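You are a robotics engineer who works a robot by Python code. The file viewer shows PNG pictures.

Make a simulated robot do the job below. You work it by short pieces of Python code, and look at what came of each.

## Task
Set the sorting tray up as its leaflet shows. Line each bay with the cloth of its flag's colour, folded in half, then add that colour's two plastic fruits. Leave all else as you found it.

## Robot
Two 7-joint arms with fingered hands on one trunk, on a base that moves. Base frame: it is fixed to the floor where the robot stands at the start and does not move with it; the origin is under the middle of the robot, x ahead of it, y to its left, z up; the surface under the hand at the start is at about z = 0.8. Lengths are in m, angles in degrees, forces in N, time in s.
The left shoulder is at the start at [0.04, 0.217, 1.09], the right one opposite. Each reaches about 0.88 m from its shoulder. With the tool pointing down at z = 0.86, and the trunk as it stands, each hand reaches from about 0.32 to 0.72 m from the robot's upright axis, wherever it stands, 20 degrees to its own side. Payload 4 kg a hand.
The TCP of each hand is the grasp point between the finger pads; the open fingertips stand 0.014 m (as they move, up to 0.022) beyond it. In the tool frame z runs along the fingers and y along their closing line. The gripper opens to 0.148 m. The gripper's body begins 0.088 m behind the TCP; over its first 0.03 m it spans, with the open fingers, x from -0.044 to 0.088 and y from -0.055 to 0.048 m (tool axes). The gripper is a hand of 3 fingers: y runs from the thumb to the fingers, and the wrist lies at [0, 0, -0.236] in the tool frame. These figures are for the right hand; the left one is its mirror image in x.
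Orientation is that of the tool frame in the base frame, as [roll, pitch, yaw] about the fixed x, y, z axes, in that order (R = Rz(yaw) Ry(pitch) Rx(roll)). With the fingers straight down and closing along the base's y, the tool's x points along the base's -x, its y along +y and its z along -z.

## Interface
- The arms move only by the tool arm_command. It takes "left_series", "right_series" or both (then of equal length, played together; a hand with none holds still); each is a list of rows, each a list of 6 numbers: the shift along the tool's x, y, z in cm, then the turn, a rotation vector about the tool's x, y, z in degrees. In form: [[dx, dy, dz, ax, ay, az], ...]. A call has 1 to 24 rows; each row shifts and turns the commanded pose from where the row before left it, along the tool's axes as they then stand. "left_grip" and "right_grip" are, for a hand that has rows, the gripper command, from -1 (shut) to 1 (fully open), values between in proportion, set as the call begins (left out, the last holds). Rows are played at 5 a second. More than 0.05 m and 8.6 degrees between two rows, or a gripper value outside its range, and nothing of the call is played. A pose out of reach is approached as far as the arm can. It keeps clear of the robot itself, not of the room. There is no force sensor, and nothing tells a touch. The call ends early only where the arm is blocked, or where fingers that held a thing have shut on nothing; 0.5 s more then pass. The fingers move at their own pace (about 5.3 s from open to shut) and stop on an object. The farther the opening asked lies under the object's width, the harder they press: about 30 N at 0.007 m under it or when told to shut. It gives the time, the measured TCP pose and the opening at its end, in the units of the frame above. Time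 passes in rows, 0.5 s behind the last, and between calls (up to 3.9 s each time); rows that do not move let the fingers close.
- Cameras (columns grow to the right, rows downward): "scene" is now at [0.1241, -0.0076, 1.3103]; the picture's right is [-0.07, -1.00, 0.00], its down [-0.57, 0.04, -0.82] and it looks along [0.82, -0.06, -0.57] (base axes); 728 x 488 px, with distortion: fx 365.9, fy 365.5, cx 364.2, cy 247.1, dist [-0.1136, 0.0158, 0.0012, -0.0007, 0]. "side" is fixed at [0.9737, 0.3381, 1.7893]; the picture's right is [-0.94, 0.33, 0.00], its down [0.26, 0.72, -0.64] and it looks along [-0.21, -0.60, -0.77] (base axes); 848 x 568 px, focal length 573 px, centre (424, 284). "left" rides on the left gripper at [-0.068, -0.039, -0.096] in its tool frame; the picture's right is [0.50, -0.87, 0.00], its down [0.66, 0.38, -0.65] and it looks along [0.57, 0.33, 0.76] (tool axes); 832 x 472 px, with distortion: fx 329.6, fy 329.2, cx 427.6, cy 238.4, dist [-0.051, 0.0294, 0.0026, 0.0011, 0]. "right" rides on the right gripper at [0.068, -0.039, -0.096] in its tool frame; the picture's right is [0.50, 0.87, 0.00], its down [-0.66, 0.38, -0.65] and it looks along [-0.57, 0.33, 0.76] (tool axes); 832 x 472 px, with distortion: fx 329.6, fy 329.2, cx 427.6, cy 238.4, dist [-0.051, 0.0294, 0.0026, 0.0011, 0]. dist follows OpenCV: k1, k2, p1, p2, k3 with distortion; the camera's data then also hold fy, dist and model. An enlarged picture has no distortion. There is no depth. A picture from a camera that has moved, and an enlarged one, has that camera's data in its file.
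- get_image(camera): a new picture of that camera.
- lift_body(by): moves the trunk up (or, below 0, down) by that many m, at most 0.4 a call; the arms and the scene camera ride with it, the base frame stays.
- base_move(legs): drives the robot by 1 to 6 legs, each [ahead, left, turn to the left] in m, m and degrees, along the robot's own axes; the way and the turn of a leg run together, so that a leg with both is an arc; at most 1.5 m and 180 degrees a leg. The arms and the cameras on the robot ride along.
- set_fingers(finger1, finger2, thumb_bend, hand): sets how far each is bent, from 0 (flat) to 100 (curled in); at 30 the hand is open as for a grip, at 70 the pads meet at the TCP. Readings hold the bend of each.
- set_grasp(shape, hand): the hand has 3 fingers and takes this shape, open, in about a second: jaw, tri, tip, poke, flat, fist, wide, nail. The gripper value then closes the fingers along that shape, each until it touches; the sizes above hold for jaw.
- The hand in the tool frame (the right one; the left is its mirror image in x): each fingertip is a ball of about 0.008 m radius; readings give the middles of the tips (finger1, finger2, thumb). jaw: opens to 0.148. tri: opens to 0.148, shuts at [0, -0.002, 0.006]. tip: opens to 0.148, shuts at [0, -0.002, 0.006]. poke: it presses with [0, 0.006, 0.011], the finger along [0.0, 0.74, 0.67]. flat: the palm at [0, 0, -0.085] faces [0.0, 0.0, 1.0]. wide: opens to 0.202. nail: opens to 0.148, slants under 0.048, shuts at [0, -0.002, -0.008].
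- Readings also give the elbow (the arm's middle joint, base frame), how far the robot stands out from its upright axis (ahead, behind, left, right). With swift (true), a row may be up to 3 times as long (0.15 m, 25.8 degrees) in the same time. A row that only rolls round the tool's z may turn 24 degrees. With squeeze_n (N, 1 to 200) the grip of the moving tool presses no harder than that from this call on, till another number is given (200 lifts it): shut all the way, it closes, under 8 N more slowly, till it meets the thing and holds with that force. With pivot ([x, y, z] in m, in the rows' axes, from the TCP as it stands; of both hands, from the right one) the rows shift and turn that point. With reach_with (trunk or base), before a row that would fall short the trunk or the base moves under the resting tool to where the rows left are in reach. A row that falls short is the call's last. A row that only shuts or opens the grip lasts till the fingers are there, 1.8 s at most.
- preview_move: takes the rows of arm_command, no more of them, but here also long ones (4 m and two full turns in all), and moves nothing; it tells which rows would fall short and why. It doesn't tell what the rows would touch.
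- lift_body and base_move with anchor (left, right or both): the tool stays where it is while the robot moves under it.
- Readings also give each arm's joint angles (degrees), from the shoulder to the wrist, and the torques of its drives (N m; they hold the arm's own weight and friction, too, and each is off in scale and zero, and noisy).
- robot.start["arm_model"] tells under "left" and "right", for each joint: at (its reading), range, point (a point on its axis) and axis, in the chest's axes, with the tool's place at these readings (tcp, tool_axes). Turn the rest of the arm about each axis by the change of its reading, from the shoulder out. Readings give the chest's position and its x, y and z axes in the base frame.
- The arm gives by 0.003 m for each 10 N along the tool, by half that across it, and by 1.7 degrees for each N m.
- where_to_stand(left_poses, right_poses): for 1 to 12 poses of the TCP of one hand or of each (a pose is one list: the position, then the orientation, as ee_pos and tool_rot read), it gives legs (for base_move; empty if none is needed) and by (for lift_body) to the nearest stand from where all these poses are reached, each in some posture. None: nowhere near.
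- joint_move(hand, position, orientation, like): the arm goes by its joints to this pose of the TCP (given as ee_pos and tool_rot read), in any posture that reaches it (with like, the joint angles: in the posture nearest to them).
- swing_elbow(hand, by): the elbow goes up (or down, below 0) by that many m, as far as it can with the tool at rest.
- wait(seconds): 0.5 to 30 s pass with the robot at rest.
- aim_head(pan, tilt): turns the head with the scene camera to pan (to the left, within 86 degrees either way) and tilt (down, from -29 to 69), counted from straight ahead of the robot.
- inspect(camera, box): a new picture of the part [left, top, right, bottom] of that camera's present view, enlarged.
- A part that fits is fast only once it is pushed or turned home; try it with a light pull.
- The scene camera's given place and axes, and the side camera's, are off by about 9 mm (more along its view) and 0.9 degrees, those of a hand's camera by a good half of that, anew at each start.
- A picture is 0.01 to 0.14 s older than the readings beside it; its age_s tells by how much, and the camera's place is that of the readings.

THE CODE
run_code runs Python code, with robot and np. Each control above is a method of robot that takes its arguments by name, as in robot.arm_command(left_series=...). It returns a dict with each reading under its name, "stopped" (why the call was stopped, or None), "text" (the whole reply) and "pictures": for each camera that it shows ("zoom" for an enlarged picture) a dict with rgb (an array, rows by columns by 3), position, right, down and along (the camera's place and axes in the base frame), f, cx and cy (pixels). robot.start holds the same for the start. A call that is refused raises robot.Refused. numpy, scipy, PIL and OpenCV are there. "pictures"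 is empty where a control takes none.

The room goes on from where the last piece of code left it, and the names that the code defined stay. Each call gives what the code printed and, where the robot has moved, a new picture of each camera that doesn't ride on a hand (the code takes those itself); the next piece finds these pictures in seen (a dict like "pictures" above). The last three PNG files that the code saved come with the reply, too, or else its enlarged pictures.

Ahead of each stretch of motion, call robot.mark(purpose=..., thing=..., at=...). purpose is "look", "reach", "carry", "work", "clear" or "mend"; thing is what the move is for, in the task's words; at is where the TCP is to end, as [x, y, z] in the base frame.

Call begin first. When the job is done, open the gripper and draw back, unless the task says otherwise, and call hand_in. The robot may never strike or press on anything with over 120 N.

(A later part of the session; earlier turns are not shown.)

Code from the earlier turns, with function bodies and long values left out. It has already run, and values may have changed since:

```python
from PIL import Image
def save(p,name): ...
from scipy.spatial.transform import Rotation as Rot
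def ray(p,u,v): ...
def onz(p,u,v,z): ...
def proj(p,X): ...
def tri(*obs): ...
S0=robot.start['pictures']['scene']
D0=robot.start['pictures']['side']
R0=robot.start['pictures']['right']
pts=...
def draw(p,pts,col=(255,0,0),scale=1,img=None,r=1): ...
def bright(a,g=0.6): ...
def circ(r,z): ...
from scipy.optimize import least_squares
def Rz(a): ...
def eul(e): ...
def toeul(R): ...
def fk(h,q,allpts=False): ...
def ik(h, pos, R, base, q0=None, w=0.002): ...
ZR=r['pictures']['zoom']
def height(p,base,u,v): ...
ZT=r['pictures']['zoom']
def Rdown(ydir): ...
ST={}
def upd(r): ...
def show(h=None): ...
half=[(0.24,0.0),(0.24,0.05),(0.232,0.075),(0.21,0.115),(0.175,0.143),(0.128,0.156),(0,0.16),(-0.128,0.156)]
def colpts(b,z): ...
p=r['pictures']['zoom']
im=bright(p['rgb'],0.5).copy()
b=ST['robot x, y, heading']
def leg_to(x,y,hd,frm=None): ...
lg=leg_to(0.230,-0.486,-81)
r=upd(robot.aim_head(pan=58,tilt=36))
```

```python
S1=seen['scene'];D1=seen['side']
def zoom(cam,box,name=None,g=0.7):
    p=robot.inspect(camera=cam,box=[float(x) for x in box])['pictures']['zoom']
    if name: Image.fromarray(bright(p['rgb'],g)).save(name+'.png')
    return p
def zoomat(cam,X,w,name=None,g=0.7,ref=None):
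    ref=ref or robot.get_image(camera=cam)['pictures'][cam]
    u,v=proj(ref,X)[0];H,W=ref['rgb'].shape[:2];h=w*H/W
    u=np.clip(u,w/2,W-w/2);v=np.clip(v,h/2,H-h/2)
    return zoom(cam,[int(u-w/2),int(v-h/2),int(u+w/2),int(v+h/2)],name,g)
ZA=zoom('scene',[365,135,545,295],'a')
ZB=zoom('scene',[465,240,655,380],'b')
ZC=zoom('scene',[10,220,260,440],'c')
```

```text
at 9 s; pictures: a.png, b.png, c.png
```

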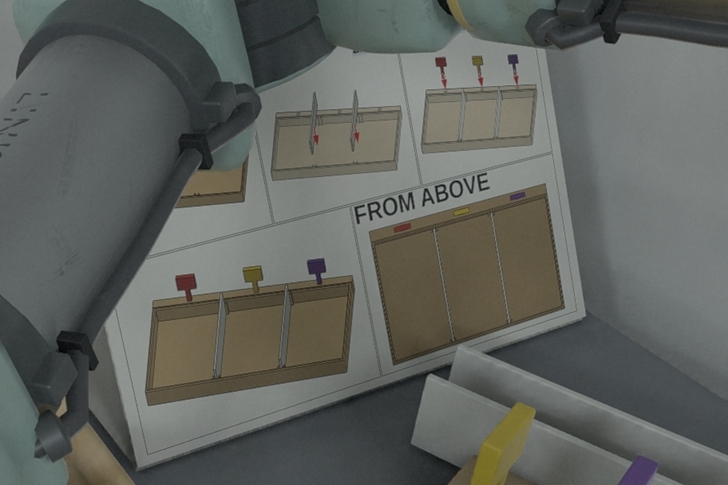

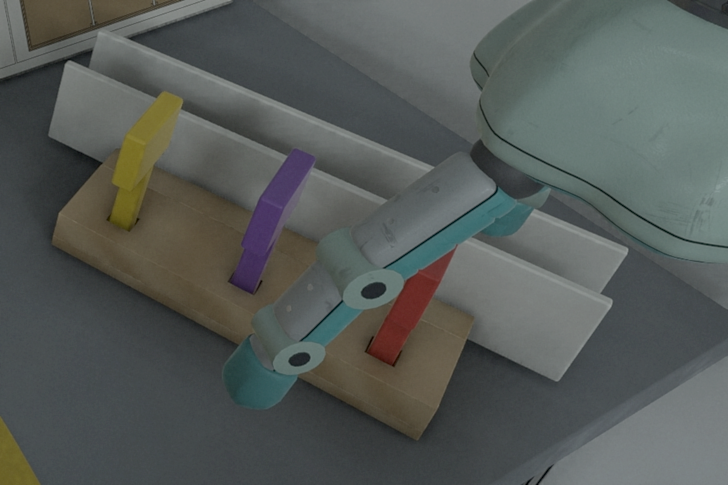

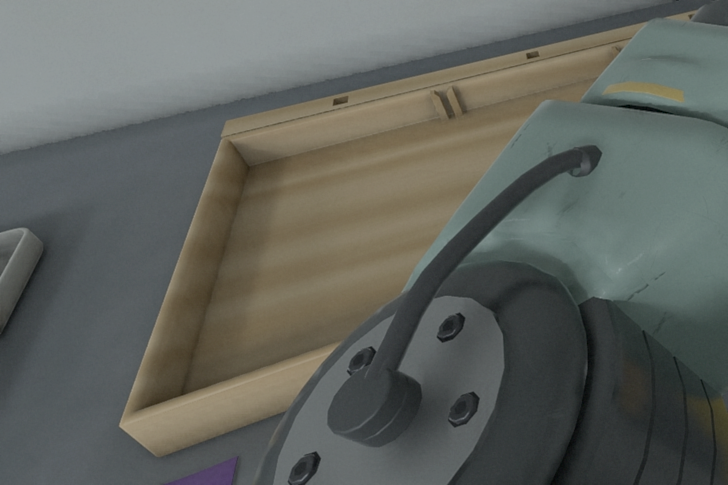

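```python
E1=zoomat('scene',(1.03,-0.33,0.835),80,'a',ref=S1)
E2=zoomat('side',(1.035,-0.32,0.835),110,'b',ref=D1)
E3=zoomat('side',(0.745,-0.47,0.835),130,'c',ref=D1)
```

```text
at 9 s; pictures: a.png, b.png, c.png
```

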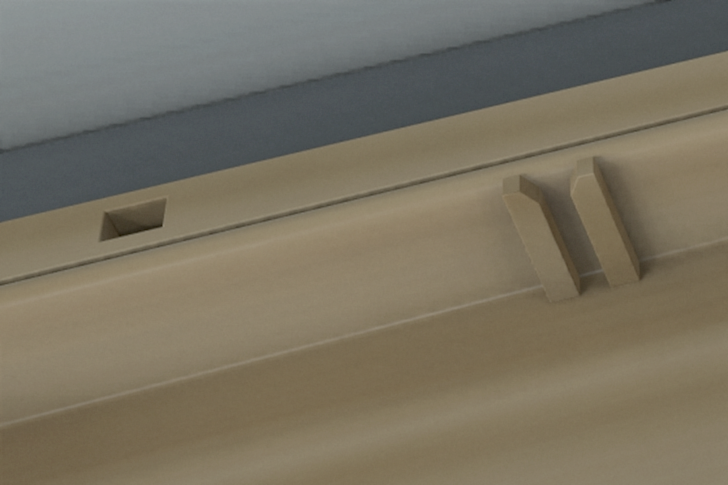

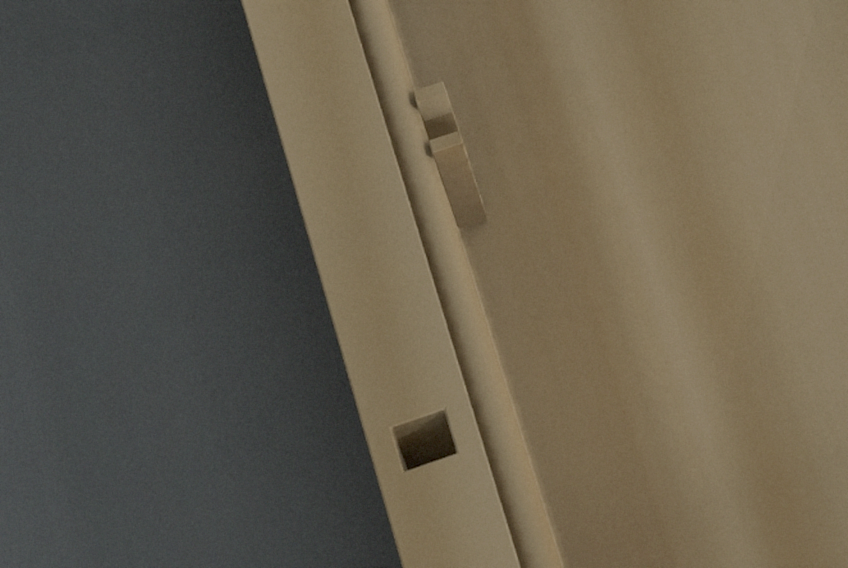

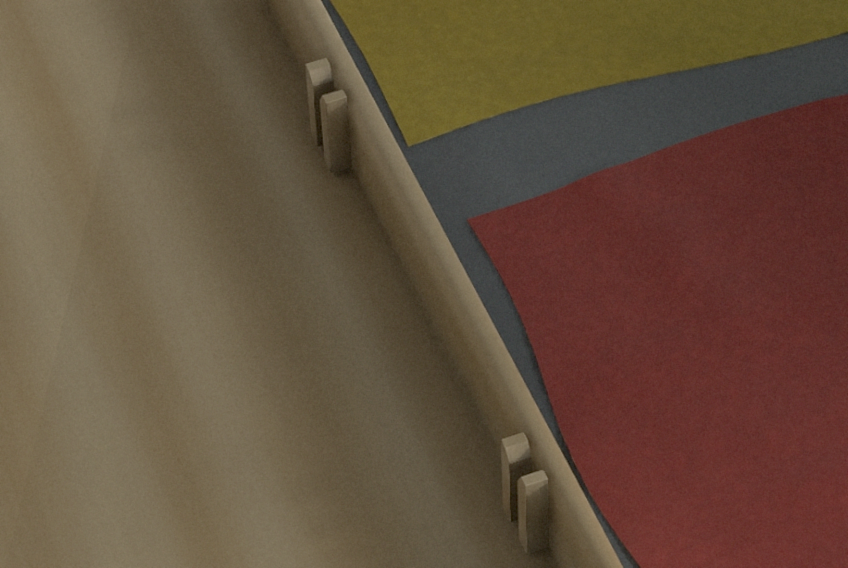

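```python
from scipy.spatial.transform import Slerp
def pose(h): return np.array(ST[h+'_ee_pos'],float),eul(ST[h+'_tool_rot'])
def rows_from(p0,R0,poses):
    out=[]
    for p,R in poses:
        out.append([float(x) for x in np.r_[R0.T@(p-p0)*100,np.degrees(Rot.from_matrix(R0.T@R).as_rotvec())]]);p0,R0=p,R
    return out
def dense(p0,R0,wps,blend=0.03,N=60):
    P=[p0]+[np.array(w[0],float) for w in wps];Rs=[R0]+[w[1] for w in wps]
    pts=[P[0]];rs=[Rot.from_matrix(Rs[0])]
    for i in range(len(P)-1):
        sl=Slerp([0,1],Rot.from_matrix([Rs[i],Rs[i+1]]))
        L=np.linalg.norm(P[i+1]-P[i]);A=np.degrees(Rot.from_matrix(Rs[i].T@Rs[i+1]).magnitude())
        n=max(2,int(max(L/0.002,A/0.4)))
        for t in np.linspace(0,1,n+1)[1:]:
            pts.append(P[i]+(P[i+1]-P[i])*t);rs.append(sl(t))
    pts=np.array(pts);k=int(blend/0.002)
    if k>0 and len(wps)>1:
        q=pts.copy()
        for i in range(len(pts)):
            kk=min(k,i,len(pts)-1-i);q[i]=pts[i-kk:i+kk+1].mean(0)
        pts=q
    return pts,rs
def sample(pts,rs,step,ang,n=None,ease=True):
    dl=np.linalg.norm(np.diff(pts,axis=0),axis=1)/step
    da=np.array([np.degrees((rs[i].inv()*rs[i+1]).magnitude()) for i in range(len(rs)-1)])/ang
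    s=np.r_[0,np.cumsum(np.maximum(dl,da)+1e-9)]
    if n is None: n=max(1,int(np.ceil(s[-1]+(1 if ease and s[-1]>2 else 0))))
    w=np.ones(n)
    if ease and n>3: w[0]=0.55;w[-1]=0.45
    tt=np.cumsum(w)/w.sum()*s[-1];tt[-1]=s[-1]
    sl=Slerp(s,Rot.concatenate(rs))
    return [(np.array([np.interp(t,s,pts[:,j]) for j in range(3)]),sl(t).as_matrix()) for t in tt]
def plan(h,wps,step=0.04,ang=8,n=None,blend=0.03,ease=True,start=None):
    p0,R0=start if start is not None else pose(h)
    pts,rs=dense(p0,R0,wps,blend);return rows_from(p0,R0,sample(pts,rs,step,ang,n,ease))
def gv(op): return float(np.clip(2*op/0.148-1,-1,1))
def go(h,wps,grip=None,pad=0,preview=False,kw={},**k):
    rows=plan(h,wps,**k)+[[0.]*6]*pad
    if preview:
        print(len(rows),robot.preview_move(**{h+'_series':rows})['text']);return
    for i in range(0,len(rows),24):
        a={h+'_series':rows[i:i+24]};a.update(kw)
        if grip is not None and i==0: a[h+'_grip']=grip
        r=upd(robot.arm_command(**a))
        if r['stopped']: break
    p,R=pose(h)
    print('rows',len(rows),'at',p,'err mm',(p-np.array(wps[-1][0]))*1000,'deg',np.degrees(Rot.from_matrix(R@wps[-1][1].T).as_rotvec()).round(2),'open',ST[h+'_opening'])
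    return r
for k,a,b in [('d1 top far',(67,62),(195,348)),('d1 top near',(611,300),(623,117)),('d1 bot far',(50,135),(207,454)),('d2 top far',(100,31),(134,310)),('d2 top near',(627,249),(562,84)),('rack c1 top',(58,214),(381,455)),('rack c2 top',(437,405),(671,283))]:
    print(k,tri((ZB,*a),(ZR,*b)))
go('left',[((0.621,-1.036,0.935),Rdown(115))],preview=True)
```

```text
d1 top far (array([ 0.7511, -0.9799,  0.8646]), [0.0041, 0.0041])
d1 top near (array([ 0.4929, -1.1038,  0.8643]), [0.0053, 0.0053])
d1 bot far (array([ 0.7522, -0.9812,  0.8026]), [0.0044, 0.0044])
d2 top far (array([ 0.7709, -1.0213,  0.8633]), [0.0038, 0.0038])
d2 top near (array([ 0.5124, -1.1444,  0.8639]), [0.0051, 0.0051])
rack c1 top (array([ 0.6777, -0.9275,  0.8212]), [0.0044, 0.0044])
rack c2 top (array([ 0.4983, -1.0163,  0.8213]), [0.0054, 0.0054])
15 every row is in reach
left fingertips at the last pose, as now bent (base frame): [[0.668, -0.968, 0.93], [0.54, -1.028, 0.93], [0.656, -1.109, 0.93]]
at 9 s; pictures: scene, side
```

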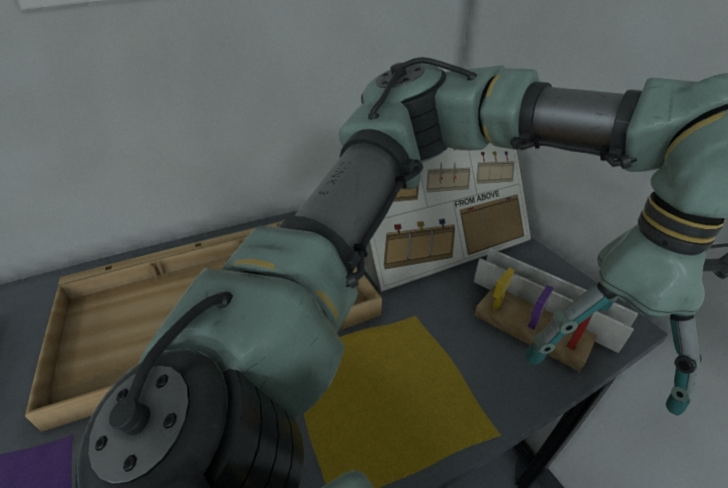

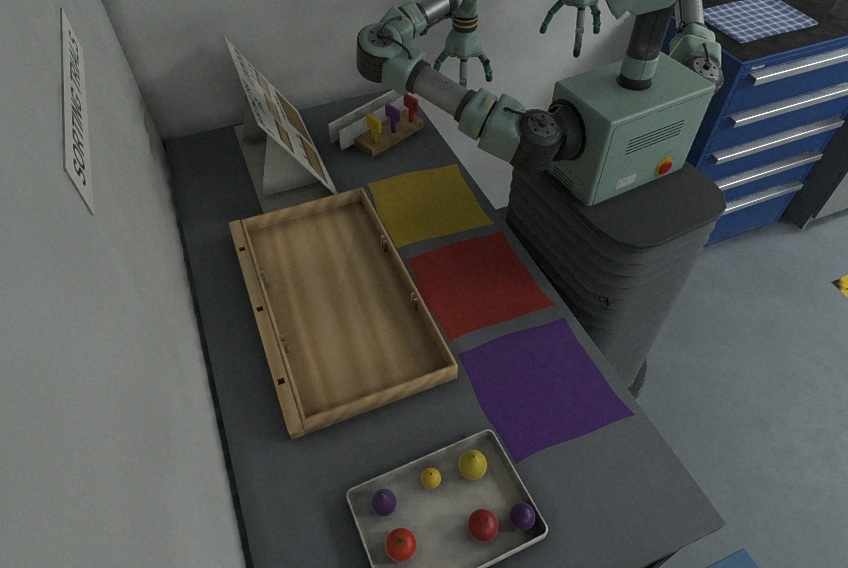

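```python
def prev(h,wps):
    p0,R0=pose(h);rows=rows_from(p0,R0,[(np.array(p,float),R) for p,R in wps])
    print(robot.preview_move(**{h+'_series':rows})['text'])
D=Rdown
prev('left',[((0.621,-1.036,0.935),D(115)),((0.621,-1.036,0.85),D(115)),((0.621,-1.036,0.97),D(115)),((0.66,-0.75,0.98),D(105)),((0.881,-0.376,0.93),D(93)),((0.881,-0.376,0.85),D(93)),((0.881,-0.376,0.93),D(93)),((0.68,-0.75,0.96),D(105)),((0.641,-1.078,0.935),D(115)),((0.641,-1.078,0.85),D(115)),((0.641,-1.078,0.97),D(115)),((0.68,-0.75,0.98),D(105)),((0.89,-0.562,0.93),D(93)),((0.89,-0.562,0.85),D(93))])
for a in (205,25):
  print(a)
  prev('left',[((0.89,-0.562,0.93),D(93)),((0.535,-1.01,0.95),D(a)),((0.535,-1.01,0.885),D(a)),((0.535,-1.01,0.97),D(a)),((0.75,-0.6,0.97),D(a-10)),((1.043,-0.273,0.95),D(a-22)),((1.043,-0.273,0.90),D(a-22)),((1.054,-0.458,0.95),D(a-22)),((1.064,-0.644,0.95),D(a-22))])
```

```text
every row is in reach
left fingertips at the last pose, as now bent (base frame): [[0.959, -0.516, 0.845], [0.817, -0.524, 0.845], [0.894, -0.643, 0.845]]
205
every row is in reach
left fingertips at the last pose, as now bent (base frame): [[1.019, -0.574, 0.945], [1.027, -0.716, 0.945], [1.146, -0.638, 0.945]]
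25
left hand would fall short: row 6, 7, 8, 9 (row 6: joint 7 at its end (1 is at the shoulder); short by 0.138 m and 5.0 degrees; another posture of the arm reaches the last pose; with reach_with the robot looks for a place from which the rows are in reach)
left fingertips at the last pose, as now bent (base frame): [[1.109, -0.711, 0.945], [1.101, -0.569, 0.945], [0.982, -0.647, 0.945]]
at 9 s; pictures: scene, side
```

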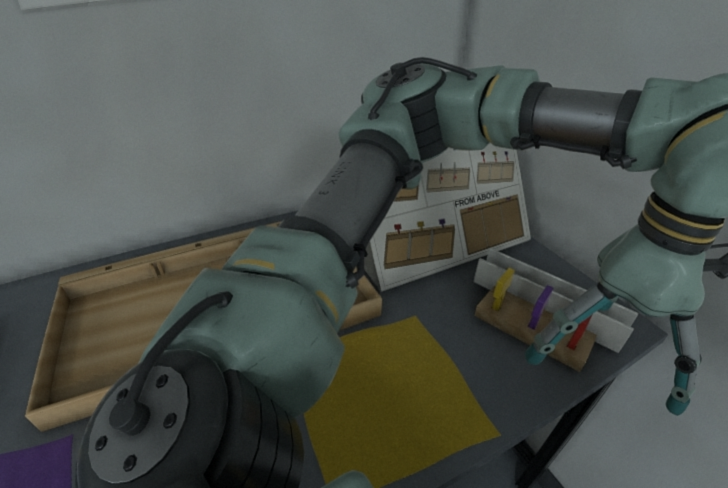

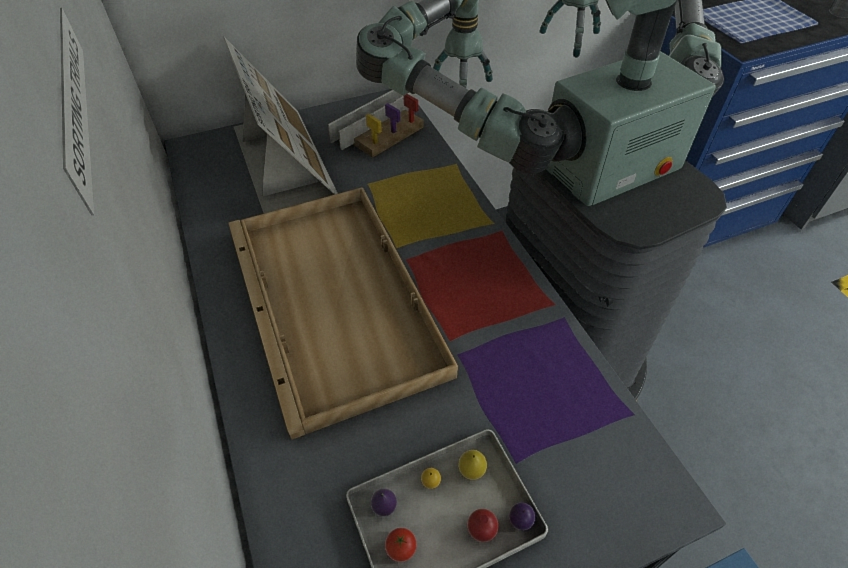

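```python
robot.mark(purpose='reach',thing='first divider',at=[0.621,-1.037,0.85])
go('left',[((0.621,-1.037,0.935),D(115.5))],grip=gv(0.045),n=17)
show('left')
def img(cam,name=None,g=0.7):
    p=robot.get_image(camera=cam)['pictures'][cam]
    if name: Image.fromarray(bright(p['rgb'],g)).save(name+'.png')
    return p
H1=img('left','a');print(ST['left_fingertips'],ST['left_bend'])
S2=img('scene')
ZB2=zoom('scene',[465,230,655,380],'b')
ZR2=zoom('side',[310,50,450,170],'c')
```

```text
rows 17 at [ 0.622  -1.0367  0.9367] err mm [1.  0.3 1.7] deg [ 0.09  0.04 -0.2 ] open 0.0435
t 13.5
robot x, y, heading [0.2286, -0.4969, -80.7]
chest position [0.2291, -0.4974, 1.0892]
left_ee_pos [0.622, -1.0367, 0.9367]
left_tool_rot [179.9, 0.0, -154.7]
left_opening 0.0435
left_joint angles [98.7, 37.6, -89.8, 68.0, -126.9, 120.6, 5.6]
left_elbow [0.694, -0.765, 1.137]
[[-0.0258, 0.0144, 0.0064], [0.026, 0.0152, 0.0061], [0.0004, -0.0298, 0.0063]] [58.0, 58.0, 58.0]
at 14 s; pictures: scene, side, a.png, b.png, c.png
```

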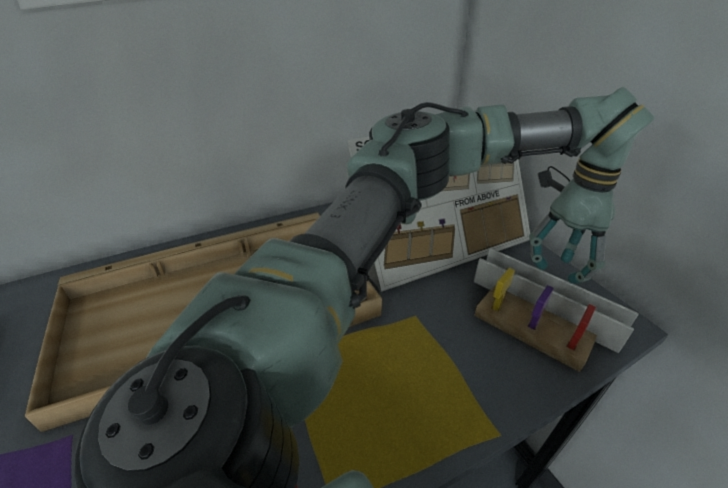

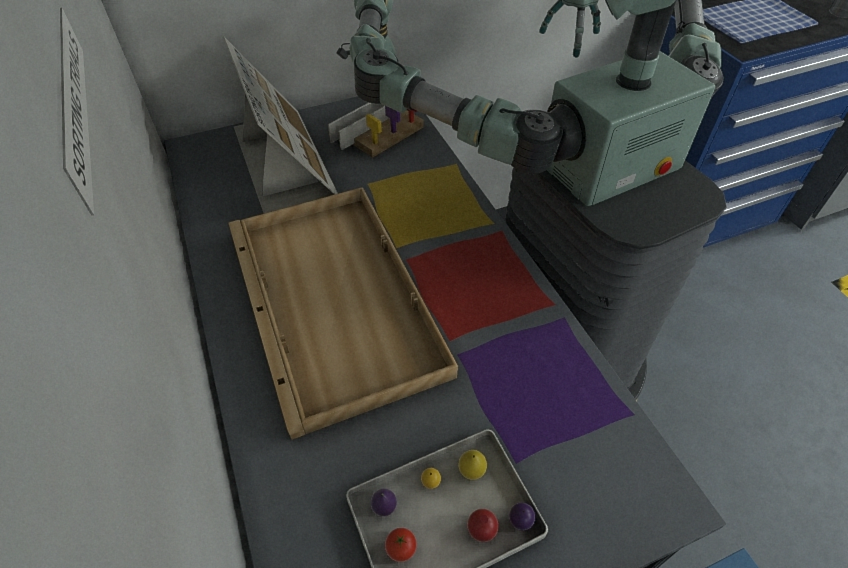

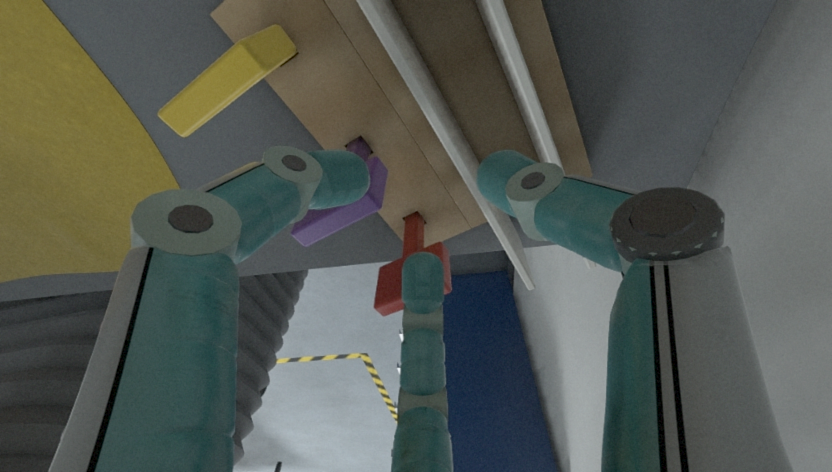

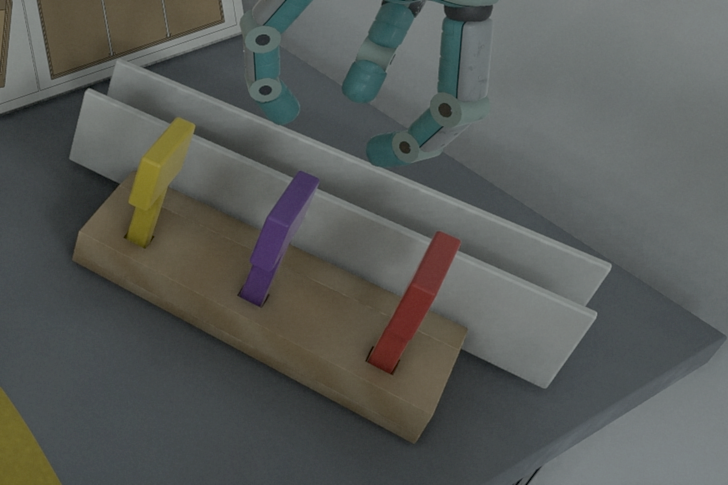

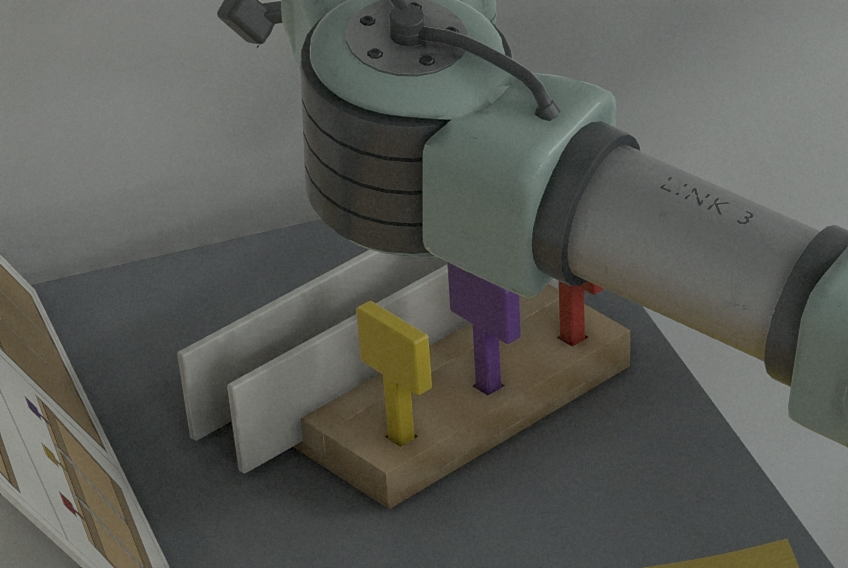

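```python
HA=zoom('left',[140,0,440,170],'a')
HB=zoom('left',[300,120,640,320],'b')
ZH=zoom('scene',[510,205,630,290],'c')
P1=pose('left');FT1=np.array(ST['left_fingertips'])
for p in (HA,HB,ZH): print(proj(p,P1[0]+FT1@P1[1].T))
```

```text
[[609.747  515.5216]
 [797.2301 749.1034]
 [992.2409 519.3733]]
[[154.83   158.8431]
 [317.5564 361.581 ]
 [486.8165 162.1862]]
[[180.0337 327.8823]
 [358.2686 401.7775]
 [316.3546 296.5611]]
at 14 s; pictures: a.png, b.png, c.png
```

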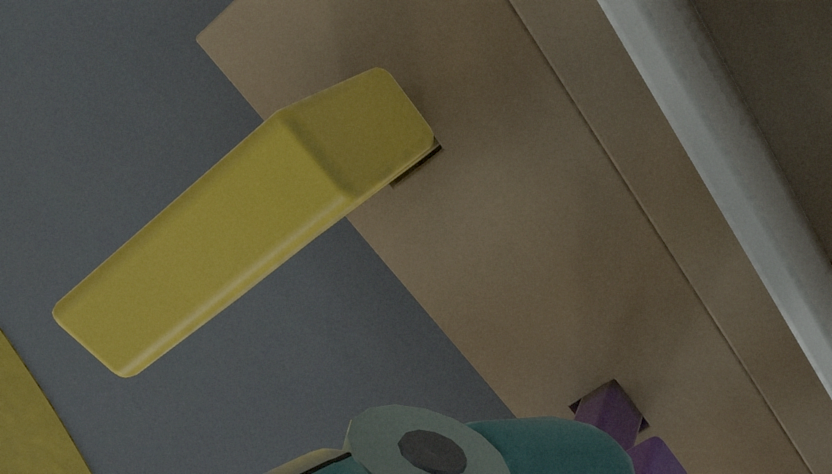

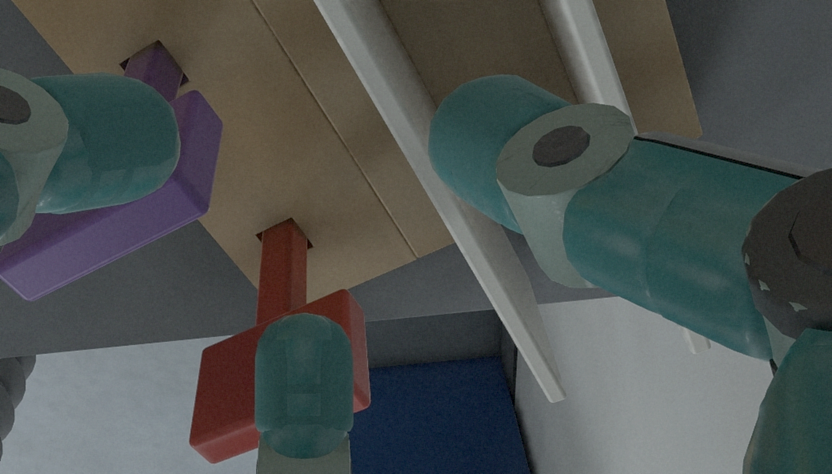

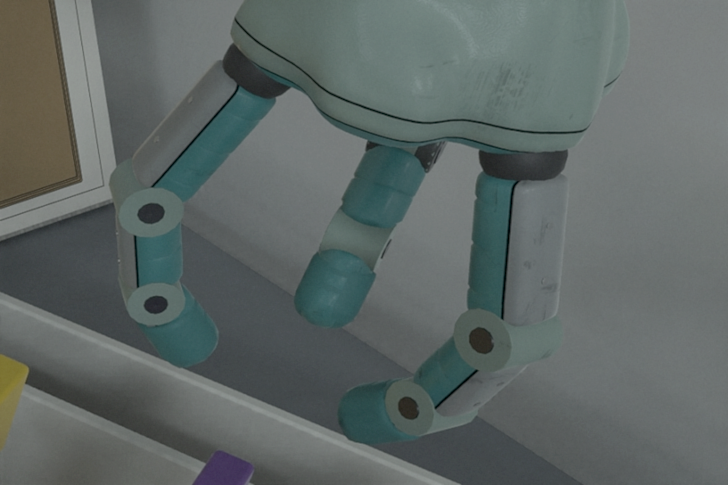

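```python
OBS=[]  # (cam, pic, name, u, v, sigma_px)
KNOWN={}
def ob(cam,p,d,s=2.0):
    m={k:v for k,v in p.items() if k!='rgb'}
    for n,(u,v) in d.items(): OBS.append((cam,m,n,u,v,s))
CAL={c:np.zeros(6) for c in ('scene','side','left','right')}
SIG={'scene':(0.006,0.6),'side':(0.006,0.6),'left':(0.003,0.35),'right':(0.003,0.35)}
def fix(p,cam,c=None):
    c=CAL[cam] if c is None else c
    R=np.c_[p['right'],p['down'],p['along']];q=dict(p)
    U,_,Vt=np.linalg.svd(R);R=U@Vt
    q['position']=np.array(p['position'])+R@c[:3];R2=R@Rot.from_rotvec(np.radians(c[3:])).as_matrix()
    q['right'],q['down'],q['along']=R2.T;return q
PT={}
def ba(verbose=True,extra=None):
    names=sorted({o[2] for o in OBS if o[2] not in KNOWN})
    names=[n for n in names if sum(o[2]==n for o in OBS)>=2]
    use=[o for o in OBS if o[2] in names or o[2] in KNOWN]
    cams=list(CAL)
    X0=[tri(*[(fix(o[1],o[0]),o[3],o[4]) for o in use if o[2]==n])[0] for n in names]
    # pre-undistort
    pre=[]
    for cam,m,n,u,v,s in use:
        R=np.c_[m['right'],m['down'],m['along']];U,_,Vt=np.linalg.svd(R);R=U@Vt
        o,d=ray(m,u,v);d=R.T@d;pre.append((cams.index(cam),R,o,d[:2]/d[2],m['f']/s,n))
    def f(x):
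        C=x[:24].reshape(4,6);X=dict(zip(names,x[24:].reshape(-1,3)));X.update(KNOWN)
        Rc=[Rot.from_rotvec(np.radians(c[3:])).as_matrix() for c in C];res=[]
        for ci,R,o,xy,w,n in pre:
            c=Rc[ci].T@(R.T@(X[n]-o)-C[ci,:3]);res.append((c[:2]/c[2]-xy)*w)
        pr=[np.r_[C[i,:3]/SIG[c][0],C[i,3:]/SIG[c][1]] for i,c in enumerate(cams)]
        return np.concatenate(res+pr+([extra(X)] if extra else []))
    s=least_squares(f,np.r_[np.concatenate([CAL[c] for c in cams]),np.ravel(X0)],loss='soft_l1',f_scale=2,x_scale='jac')
    for i,c in enumerate(cams): CAL[c]=s.x[6*i:6*i+6]
    PT.update(dict(zip(names,s.x[24:].reshape(-1,3))))
    e=f(s.x)[:2*len(use)].reshape(-1,2)
    if verbose:
        for c in cams: print(c,CAL[c][:3]*1000,CAL[c][3:])
        print('rms',np.sqrt((e**2).mean()))
        for o,r in zip(use,e):
            if np.linalg.norm(r)>2: print('  big',o[0],o[2],r*o[5])
    return names
ob('side',ZR,{'rc1t':(381,455),'rc1b':(383,496),'rc2t':(671,283),'rc2b':(671,325),'d1f':(194,347),'d1n':(622,116),'d2f':(133,309),'d2n':(562,83),'rhAB':(603,302),'rhaB':(621,291),'rhAb':(583,291),'phAB':(503,361),'phaB':(521,349),'phAb':(482,349)})
ob('scene',ZB2,{'rc1t':(79,231),'rc1b':(73,262),'rc2t':(434,411),'rc2b':(416,444),'d1f':(87,89),'d1n':(596,313),'d2f':(119,60),'d2n':(611,265),'rhAB':(367,361),'rhaB':(393,375),'phAB':(238,295),'phaB':(262,307)})
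ob('left',HA,{'rc1t':(196,39),'phAB':(569,406),'phAb':(614,379),'phab':(650,427)},3)
ob('left',HB,{'rhAB':(255,236),'rhAb':(290,217),'d1n':(557,401),'d2n':(702,350),'phAB':(120,64),'phAb':(158,40)},3)
for i,n in enumerate(('f1','f2','th')): KNOWN['P1'+n]=P1[0]+P1[1]@FT1[i]
ob('left',HB,{'P1f1':(130,143),'P1f2':(305,360),'P1th':(480,135)},8)
ob('scene',ZH,{'P1f1':(188,337),'P1f2':(369,412),'P1th':(326,298)},4)
ob('side',E2,{'h1NL':(457,453),'h1NR':(446,410),'h1FL':(405,471),'h1FR':(392,427)})
ob('scene',E1,{'h1NL':(99,241),'h1NR':(163,226),'h1FL':(104,211),'h1FR':(167,197)})
ob('side',ZT,{'tFL':(327,546),'tNLb':(662,421),'tNL':(663,397)},2);ob('scene',ZC,{'tNLb':(160,457),'tNL':(120,427)},2)
for k,(a,b,c) in pts.items():
    ob('scene',S0,{k:a},1);ob('side',D0,{k:b},1);ob('right',R0,{k:c},1)
names=ba()
for n in names: print(n,PT[n])
```

```text
scene [-0.7502  1.9004  3.4625] [ 0.3146 -0.042  -0.1006]
side [-3.7344 -3.2867  2.2588] [ 0.179  -0.1458  0.0474]
left [1.992  1.7261 5.9706] [-0.1188  0.2118 -0.0049]
right [-1.0863  2.5928 -4.3931] [-0.2023 -0.195  -0.0115]
rms 0.385541279776393
d1f [ 0.7558 -0.9825  0.8695]
d1n [ 0.4981 -1.1069  0.868 ]
d2f [ 0.7757 -1.0247  0.8679]
d2n [ 0.5176 -1.148   0.8674]
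h1FL [ 1.0531 -0.2715  0.8485]
h1FR [ 1.0539 -0.285   0.8481]
h1NL [ 1.0402 -0.2723  0.8483]
h1NR [ 1.0408 -0.2858  0.8479]
phAB [ 0.6041 -0.9822  0.8261]
phAb [ 0.6105 -0.9946  0.8266]
phaB [ 0.5922 -0.9893  0.8256]
purple farL [ 0.6848 -0.0058  0.8007]
purple farR [ 0.6959 -0.2527  0.8003]
purple nearL [ 0.4351 -0.0168  0.799 ]
purple nearR [ 0.4481 -0.2619  0.8025]
rc1b [ 0.682  -0.9314  0.7998]
rc1t [ 0.6824 -0.9299  0.8259]
rc2b [ 0.5026 -1.0185  0.7995]
rc2t [ 0.5032 -1.0181  0.8259]
red nearL [ 0.4497 -0.2993  0.8026]
rhAB [ 0.5408 -1.0124  0.8264]
rhAb [ 0.5479 -1.0245  0.8266]
rhaB [ 0.529  -1.0197  0.8251]
tNL [ 0.7199 -0.2     0.8456]
tNLb [ 0.7202 -0.2003  0.8025]
at 14 s; pictures: none, as the robot has not moved
```

```python
def onplane(p,u,v,X0,n):
    o,d=ray(p,u,v);return o+d*((X0-o)@n)/(d@n)
def totool(P,X): return P[1].T@(X-P[0])
for nm,cam,p,(u,v),rad,side in [('f1 dist','left',H1,(293,163),(-.866,.5),-1),('f1 mid','left',H1,(189,218),(-.866,.5),-1),('th dist','left',H1,(534,180),(0,-1),1),('th mid','left',H1,(667,212),(0,-1),1),('f1 dist','scene',ZH,(156,304),(-.866,.5),1),('f1 mid','scene',ZH,(151,213),(-.866,.5),1),('f2 dist','scene',ZH,(408,407),(.866,.5),-1),('f2 mid','scene',ZH,(482,341),(.866,.5),-1)]:
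    rad=np.r_[rad,0];t=np.array([rad[1],-rad[0],0])
    X=totool(P1,onplane(fix(p,cam),u,v,P1[0]+P1[1]@t*side*0.010,P1[1]@t))
    print(nm,cam,'r',round(X@rad,4),'z',round(X[2],4))
c2=(PT['d2f']+PT['d2n'])/2;a=PT['d2f']-PT['d2n'];print(c2,np.degrees(np.arctan2(a[1],a[0])),np.linalg.norm(a))
c1=(PT['d1f']+PT['d1n'])/2;a=PT['d1f']-PT['d1n'];print(c1,np.degrees(np.arctan2(a[1],a[0])),np.linalg.norm(a))
print(onz(fix(HB,'left'),550,403,0.868),onz(fix(HB,'left'),565,399,0.868))
```

```text
f1 dist left r 0.0452 z -0.0134
f1 mid left r 0.0553 z -0.044
th dist left r 0.0398 z -0.0178
th mid left r 0.0583 z -0.0442
f1 dist scene r 0.0457 z -0.0108
f1 mid scene r 0.0555 z -0.0425
f2 dist scene r 0.0465 z -0.0108
f2 mid scene r 0.0571 z -0.0424
[ 0.6466 -1.0863  0.8676] 25.520787133075423 0.2860093049848427
[ 0.627  -1.0447  0.8687] 25.770758639684175 0.2861964196243358
[ 0.4972 -1.1048  0.868 ] [ 0.4988 -1.1093  0.868 ]
at 14 s; pictures: none, as the robot has not moved
```

```python
n=np.array([np.cos(np.radians(115.6)),np.sin(np.radians(115.6)),0])
g2=np.r_[c2[:2],0.856]+n*0.0025
robot.mark(purpose='reach',thing='outer divider',at=list(map(float,g2)))
go('left',[(g2+[0,0,0.04],D(115.6)),(g2,D(115.6))],step=0.025,blend=0.016)
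H2=img('left','a');P2=pose('left')
Z=zoom('scene',[490,235,640,360],'b')
```

```text
rows 6 at [ 0.646  -1.0841  0.8564] err mm [ 0.4304 -0.0094  0.4   ] deg [0.18 0.09 0.2 ] open 0.0437
at 15 s; pictures: scene, side, a.png, b.png
```

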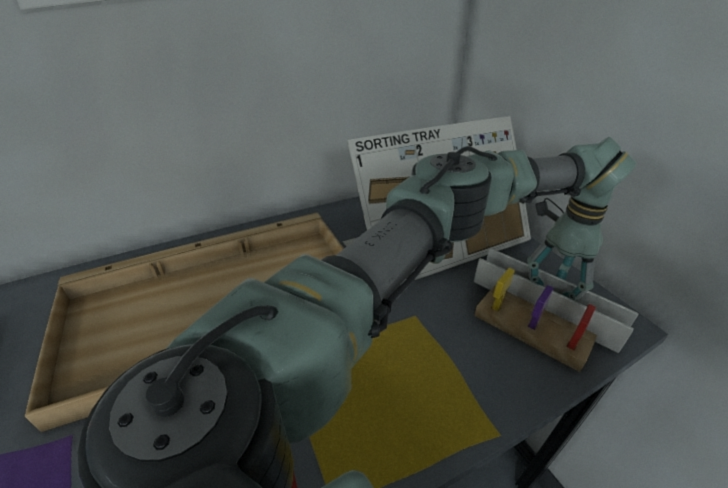

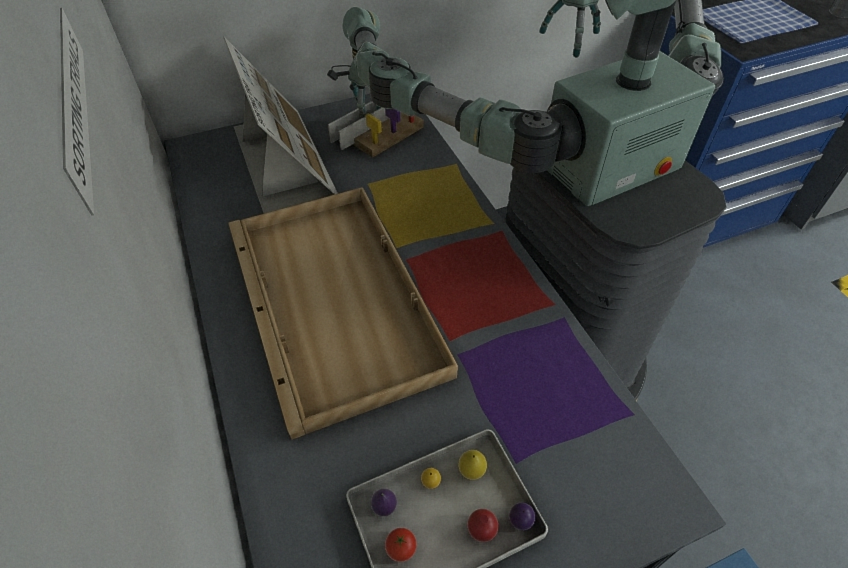

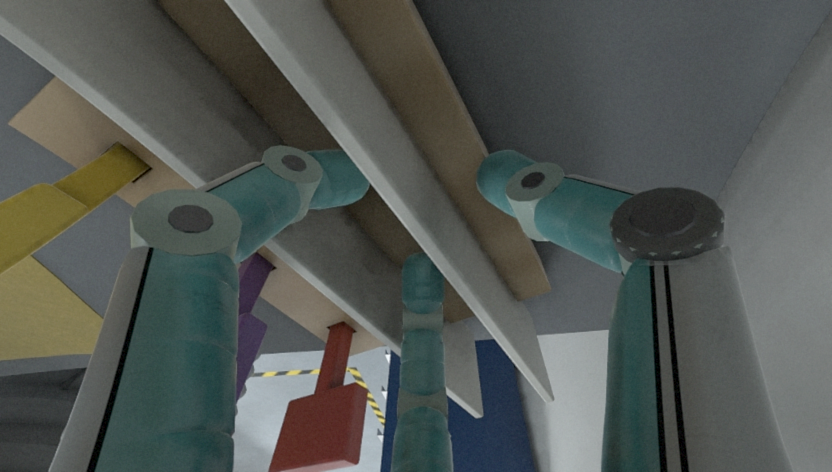

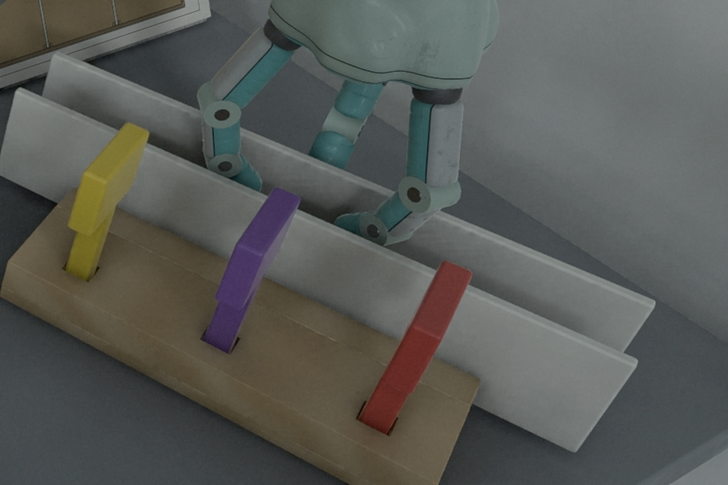

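```python
zoom('scene',[345,112,525,200],'a')
HC=zoom('left',[300,250,620,430],'b')
robot.mark(purpose='reach',thing='outer divider',at=list(map(float,g2)))
go('left',[(g2+n*0.001,D(115.6))],grip=-1,n=1,pad=6,kw={'squeeze_n':30})
print(ST['left_fingertips'],ST['left_bend'])
H3=img('left','c');P3=pose('left')
```

```text
rows 7 at [ 0.645  -1.0825  0.8561] err mm [-0.1376  0.6888  0.1   ] deg [-0.27 -0.13  0.2 ] open 0.0046
[[-0.0042, 0.0053, 0.0049], [0.0053, 0.0045, 0.0048], [0.0002, -0.0106, 0.0056]] [71.0, 71.0, 68.0]
at 18 s; pictures: scene, side, a.png, b.png, c.png
```

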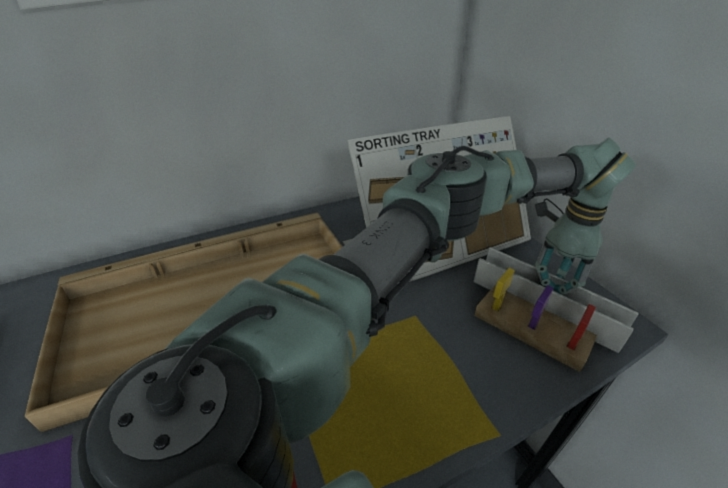

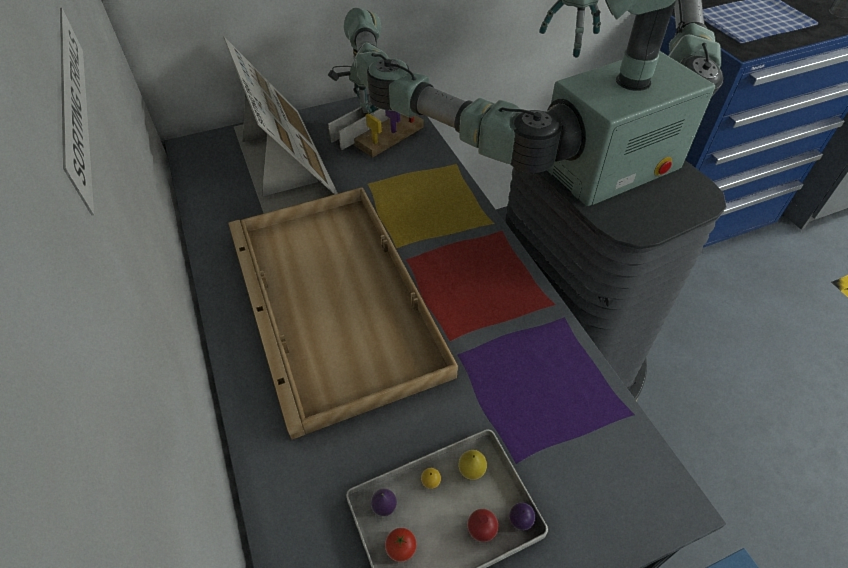

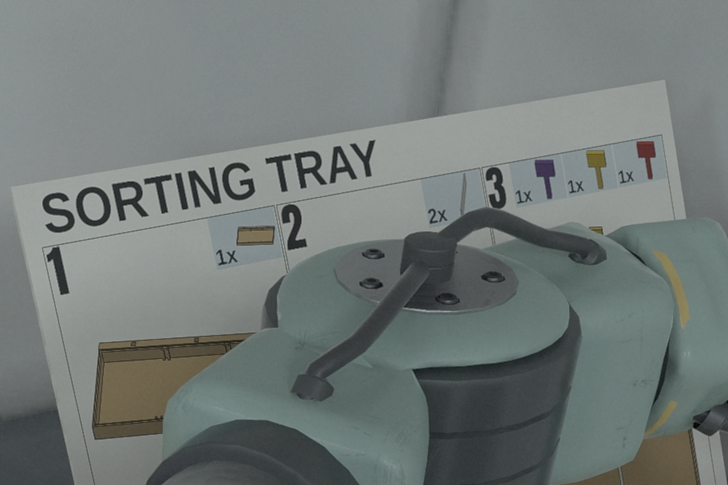

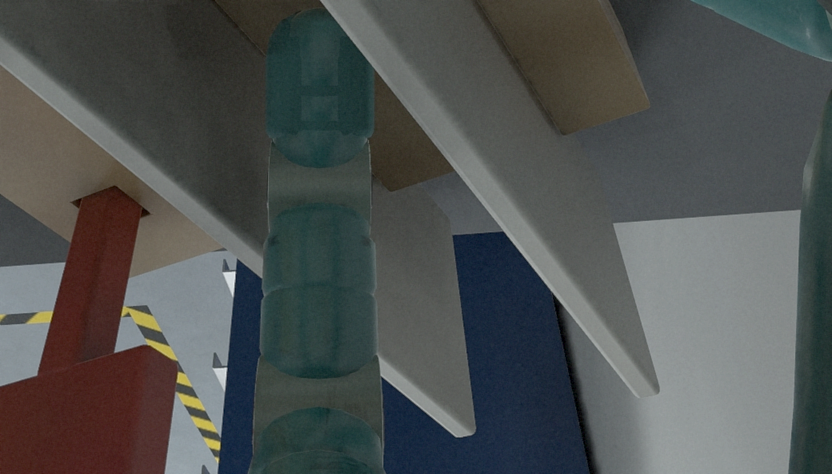

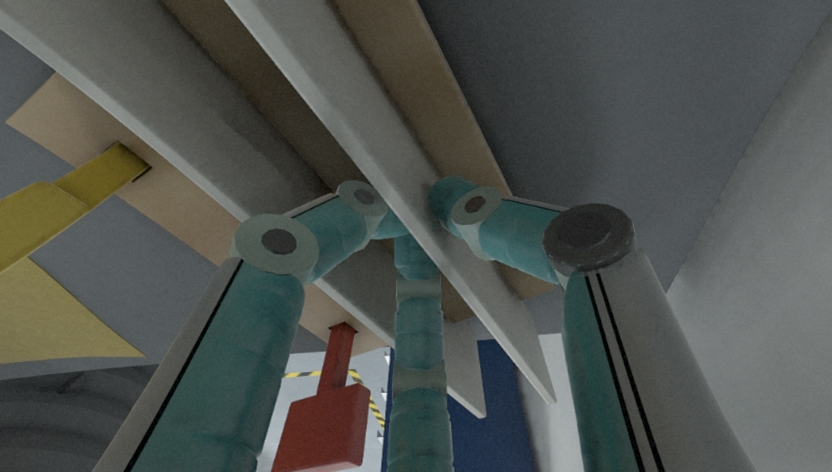

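```python
ob('left',HC,{'d1n':(465,436),'d2n':(649,395),'rhAB':(70,203),'rhAb':(115,185),'rhab':(149,213)},3)
ob('left',HB,{'rhab':(313,245)},3)
E4=zoomat('scene',(1.05,-0.555,0.835),110,'a')
E5=zoomat('side',(1.05,-0.55,0.835),125,'b')
E6=zoom('scene',[20,260,130,440],'c')
```

```text
at 18 s; pictures: a.png, b.png, c.png
```

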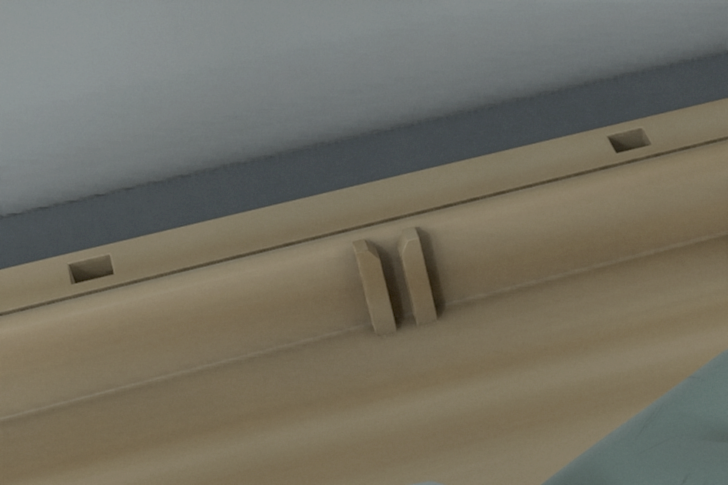

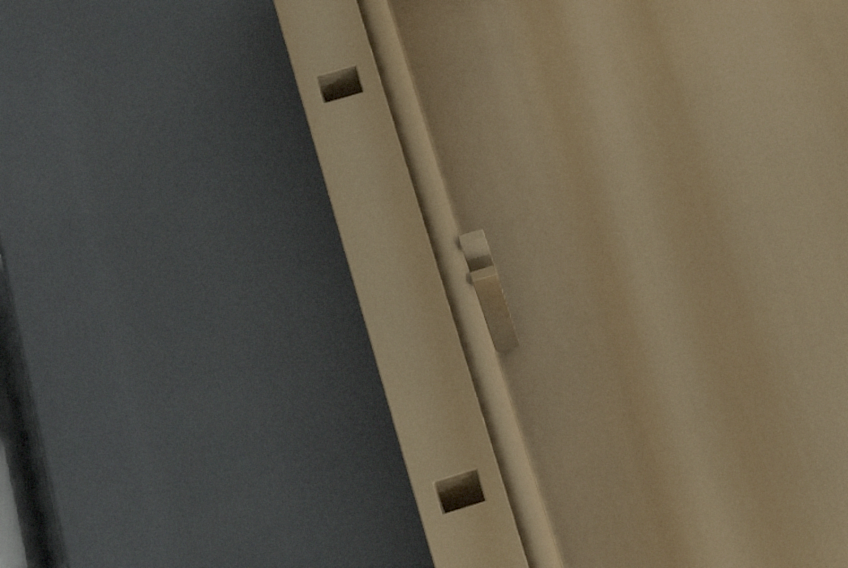

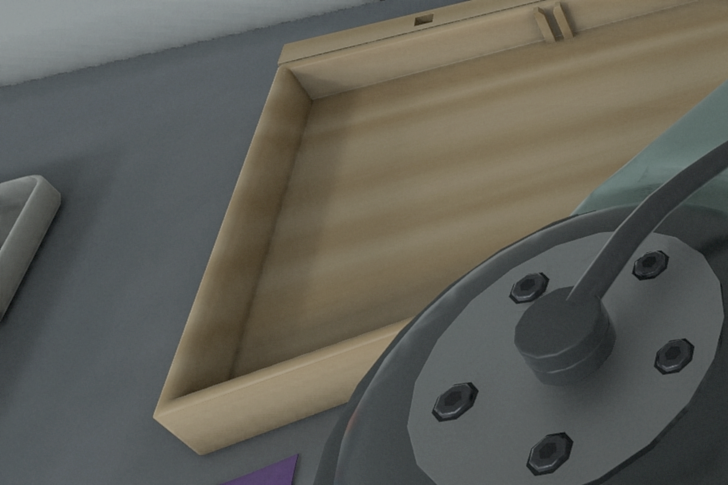

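```python
ob('scene',E4,{'h2NL':(72,284),'h2NR':(114,274),'h2FL':(68,264),'h2FR':(110,255),'h3NL':(616,153),'h3NR':(652,144),'h3FL':(607,136),'h3FR':(642,128),'s2fLb':(376,335),'s2fLt':(354,252),'s2fRt':(419,238)},1.5)
ob('side',E5,{'h2NL':(486,500),'h2NR':(478,469),'h2FL':(444,514),'h2FR':(434,482),'h3NL':(363,92),'h3NR':(356,65),'h3FL':(325,103),'h3FR':(317,76),'s2fLb':(518,347),'s2fLt':(498,274),'s2fRt':(482,229)},1.5)
ob('scene',E1,{'s1fLb':(549,302),'s1fLt':(502,195),'s1fRt':(594,171)});ob('side',E2,{'s1fLb':(486,222),'s1fLt':(462,144),'s1fRt':(442,82)})
names=ba()
for n_ in names:
    if n_[0] in 'hsd': print(n_,PT[n_])
for k in '123': PT['h'+k]=np.mean([PT['h'+k+s] for s in('NL','NR','FL','FR')],0);print(k,PT['h'+k])
zt=np.mean([PT[k][2] for k in('s1fLt','s1fRt','s2fLt','s2fRt')])
e3=fix(E3,'side')
for nm,(u,v) in {'s1n L top inner-left':(524,486),'s1n R top inner-right':(502,438),'s1n L wall':(547,479),'s1n R wall':(524,432),'s2n L':(325,102),'s2n R':(306,64),'s2n L wall':(346,96),'s2n R wall':(327,58)}.items(): print(nm,onz(e3,u,v,zt))
print('floor',onz(e3,529,554,0.808),onz(e3,551,547,0.808),onz(e3,332,175,0.808),onz(e3,351,169,0.808))
print('far wall foot',onz(fix(E1,'scene'),0,426,0.808),onz(fix(E1,'scene'),540,287,0.808),onz(fix(E1,'scene'),580,293,0.808),onz(fix(E1,'scene'),610,287,0.808))
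```

```text
scene [-2.0602  1.8454  3.6654] [ 0.292   0.0612 -0.1361]
side [-3.3743 -3.4775  1.9684] [ 0.1692 -0.1627  0.06  ]
left [1.8316 1.7916 5.9957] [-0.082   0.2928  0.0452]
right [-1.0531  2.5687 -4.374 ] [-0.1917 -0.1964 -0.002 ]
rms 0.33064333232218207
d1f [ 0.7558 -0.9826  0.8694]
d1n [ 0.498  -1.1074  0.8677]
d2f [ 0.7757 -1.0249  0.8678]
d2n [ 0.5175 -1.1483  0.8674]
h1FL [ 1.0532 -0.2719  0.8477]
h1FR [ 1.054  -0.2855  0.8473]
h1NL [ 1.0403 -0.2727  0.8475]
h1NR [ 1.0409 -0.2862  0.8472]
h2FL [ 1.0638 -0.4585  0.8464]
h2FR [ 1.0647 -0.472   0.8461]
h2NL [ 1.0508 -0.4594  0.8465]
h2NR [ 1.0513 -0.4726  0.8464]
h3FL [ 1.0743 -0.6449  0.8459]
h3FR [ 1.0751 -0.6582  0.8458]
h3NL [ 1.0616 -0.6456  0.8459]
h3NR [ 1.0621 -0.659   0.846 ]
s1fLb [ 1.0227 -0.3629  0.811 ]
s1fLt [ 1.0223 -0.3635  0.8468]
s1fRt [ 1.0237 -0.3846  0.847 ]
s2fLb [ 1.0335 -0.5496  0.8103]
s2fLt [ 1.0323 -0.5493  0.8469]
s2fRt [ 1.0341 -0.5712  0.8458]
1 [ 1.0471 -0.2791  0.8474]
2 [ 1.0576 -0.4656  0.8464]
3 [ 1.0683 -0.6519  0.8459]
s1n L top inner-left [ 0.7482 -0.3794  0.8466]
s1n R top inner-right [ 0.7486 -0.4007  0.8466]
s1n L wall [ 0.7403 -0.3797  0.8466]
s1n R wall [ 0.741  -0.4007  0.8466]
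s2n L [ 0.7586 -0.5658  0.8466]
s2n R [ 0.7595 -0.586   0.8466]
s2n L wall [ 0.7508 -0.5661  0.8466]
s2n R wall [ 0.7516 -0.5864  0.8466]
floor [ 0.7466 -0.381   0.808 ] [ 0.7388 -0.3813  0.808 ] [ 0.758  -0.5667  0.808 ] [ 0.7506 -0.5673  0.808 ]
far wall foot [ 1.0282 -0.238   0.808 ] [ 1.0345 -0.3592  0.808 ] [ 1.0277 -0.3691  0.808 ] [ 1.0273 -0.3763  0.808 ]
at 18 s; pictures: none, as the robot has not moved
```

```python
TA=3.3
ta=np.array([np.cos(np.radians(TA)),np.sin(np.radians(TA)),0]);tb=np.array([-ta[1],ta[0],0]);UP=np.array([0,0,1.])
s1=np.array([0.8857,-0.382,0]);s2=np.array([0.8961,-0.568,0])
hov=s1+tb*0.003+UP*0.908
robot.mark(purpose='carry',thing='outer divider to the left slot',at=[float(hov[0]),float(hov[1]),0.86])
p0,R0_=pose('left')
go('left',[(p0+UP*0.045,D(115.6))],step=0.015,ease=False)
HL=img('left','a')
print(ST['left_fingertips'])
```

```text
rows 4 at [ 0.6442 -1.0826  0.9012] err mm [-0.8 -0.1  0.1] deg [-0.27 -0.13  0.2 ] open 0.0046
[[-0.0042, 0.0053, 0.0049], [0.0053, 0.0045, 0.0048], [0.0002, -0.0106, 0.0056]]
at 19 s; pictures: scene, side, a.png
```

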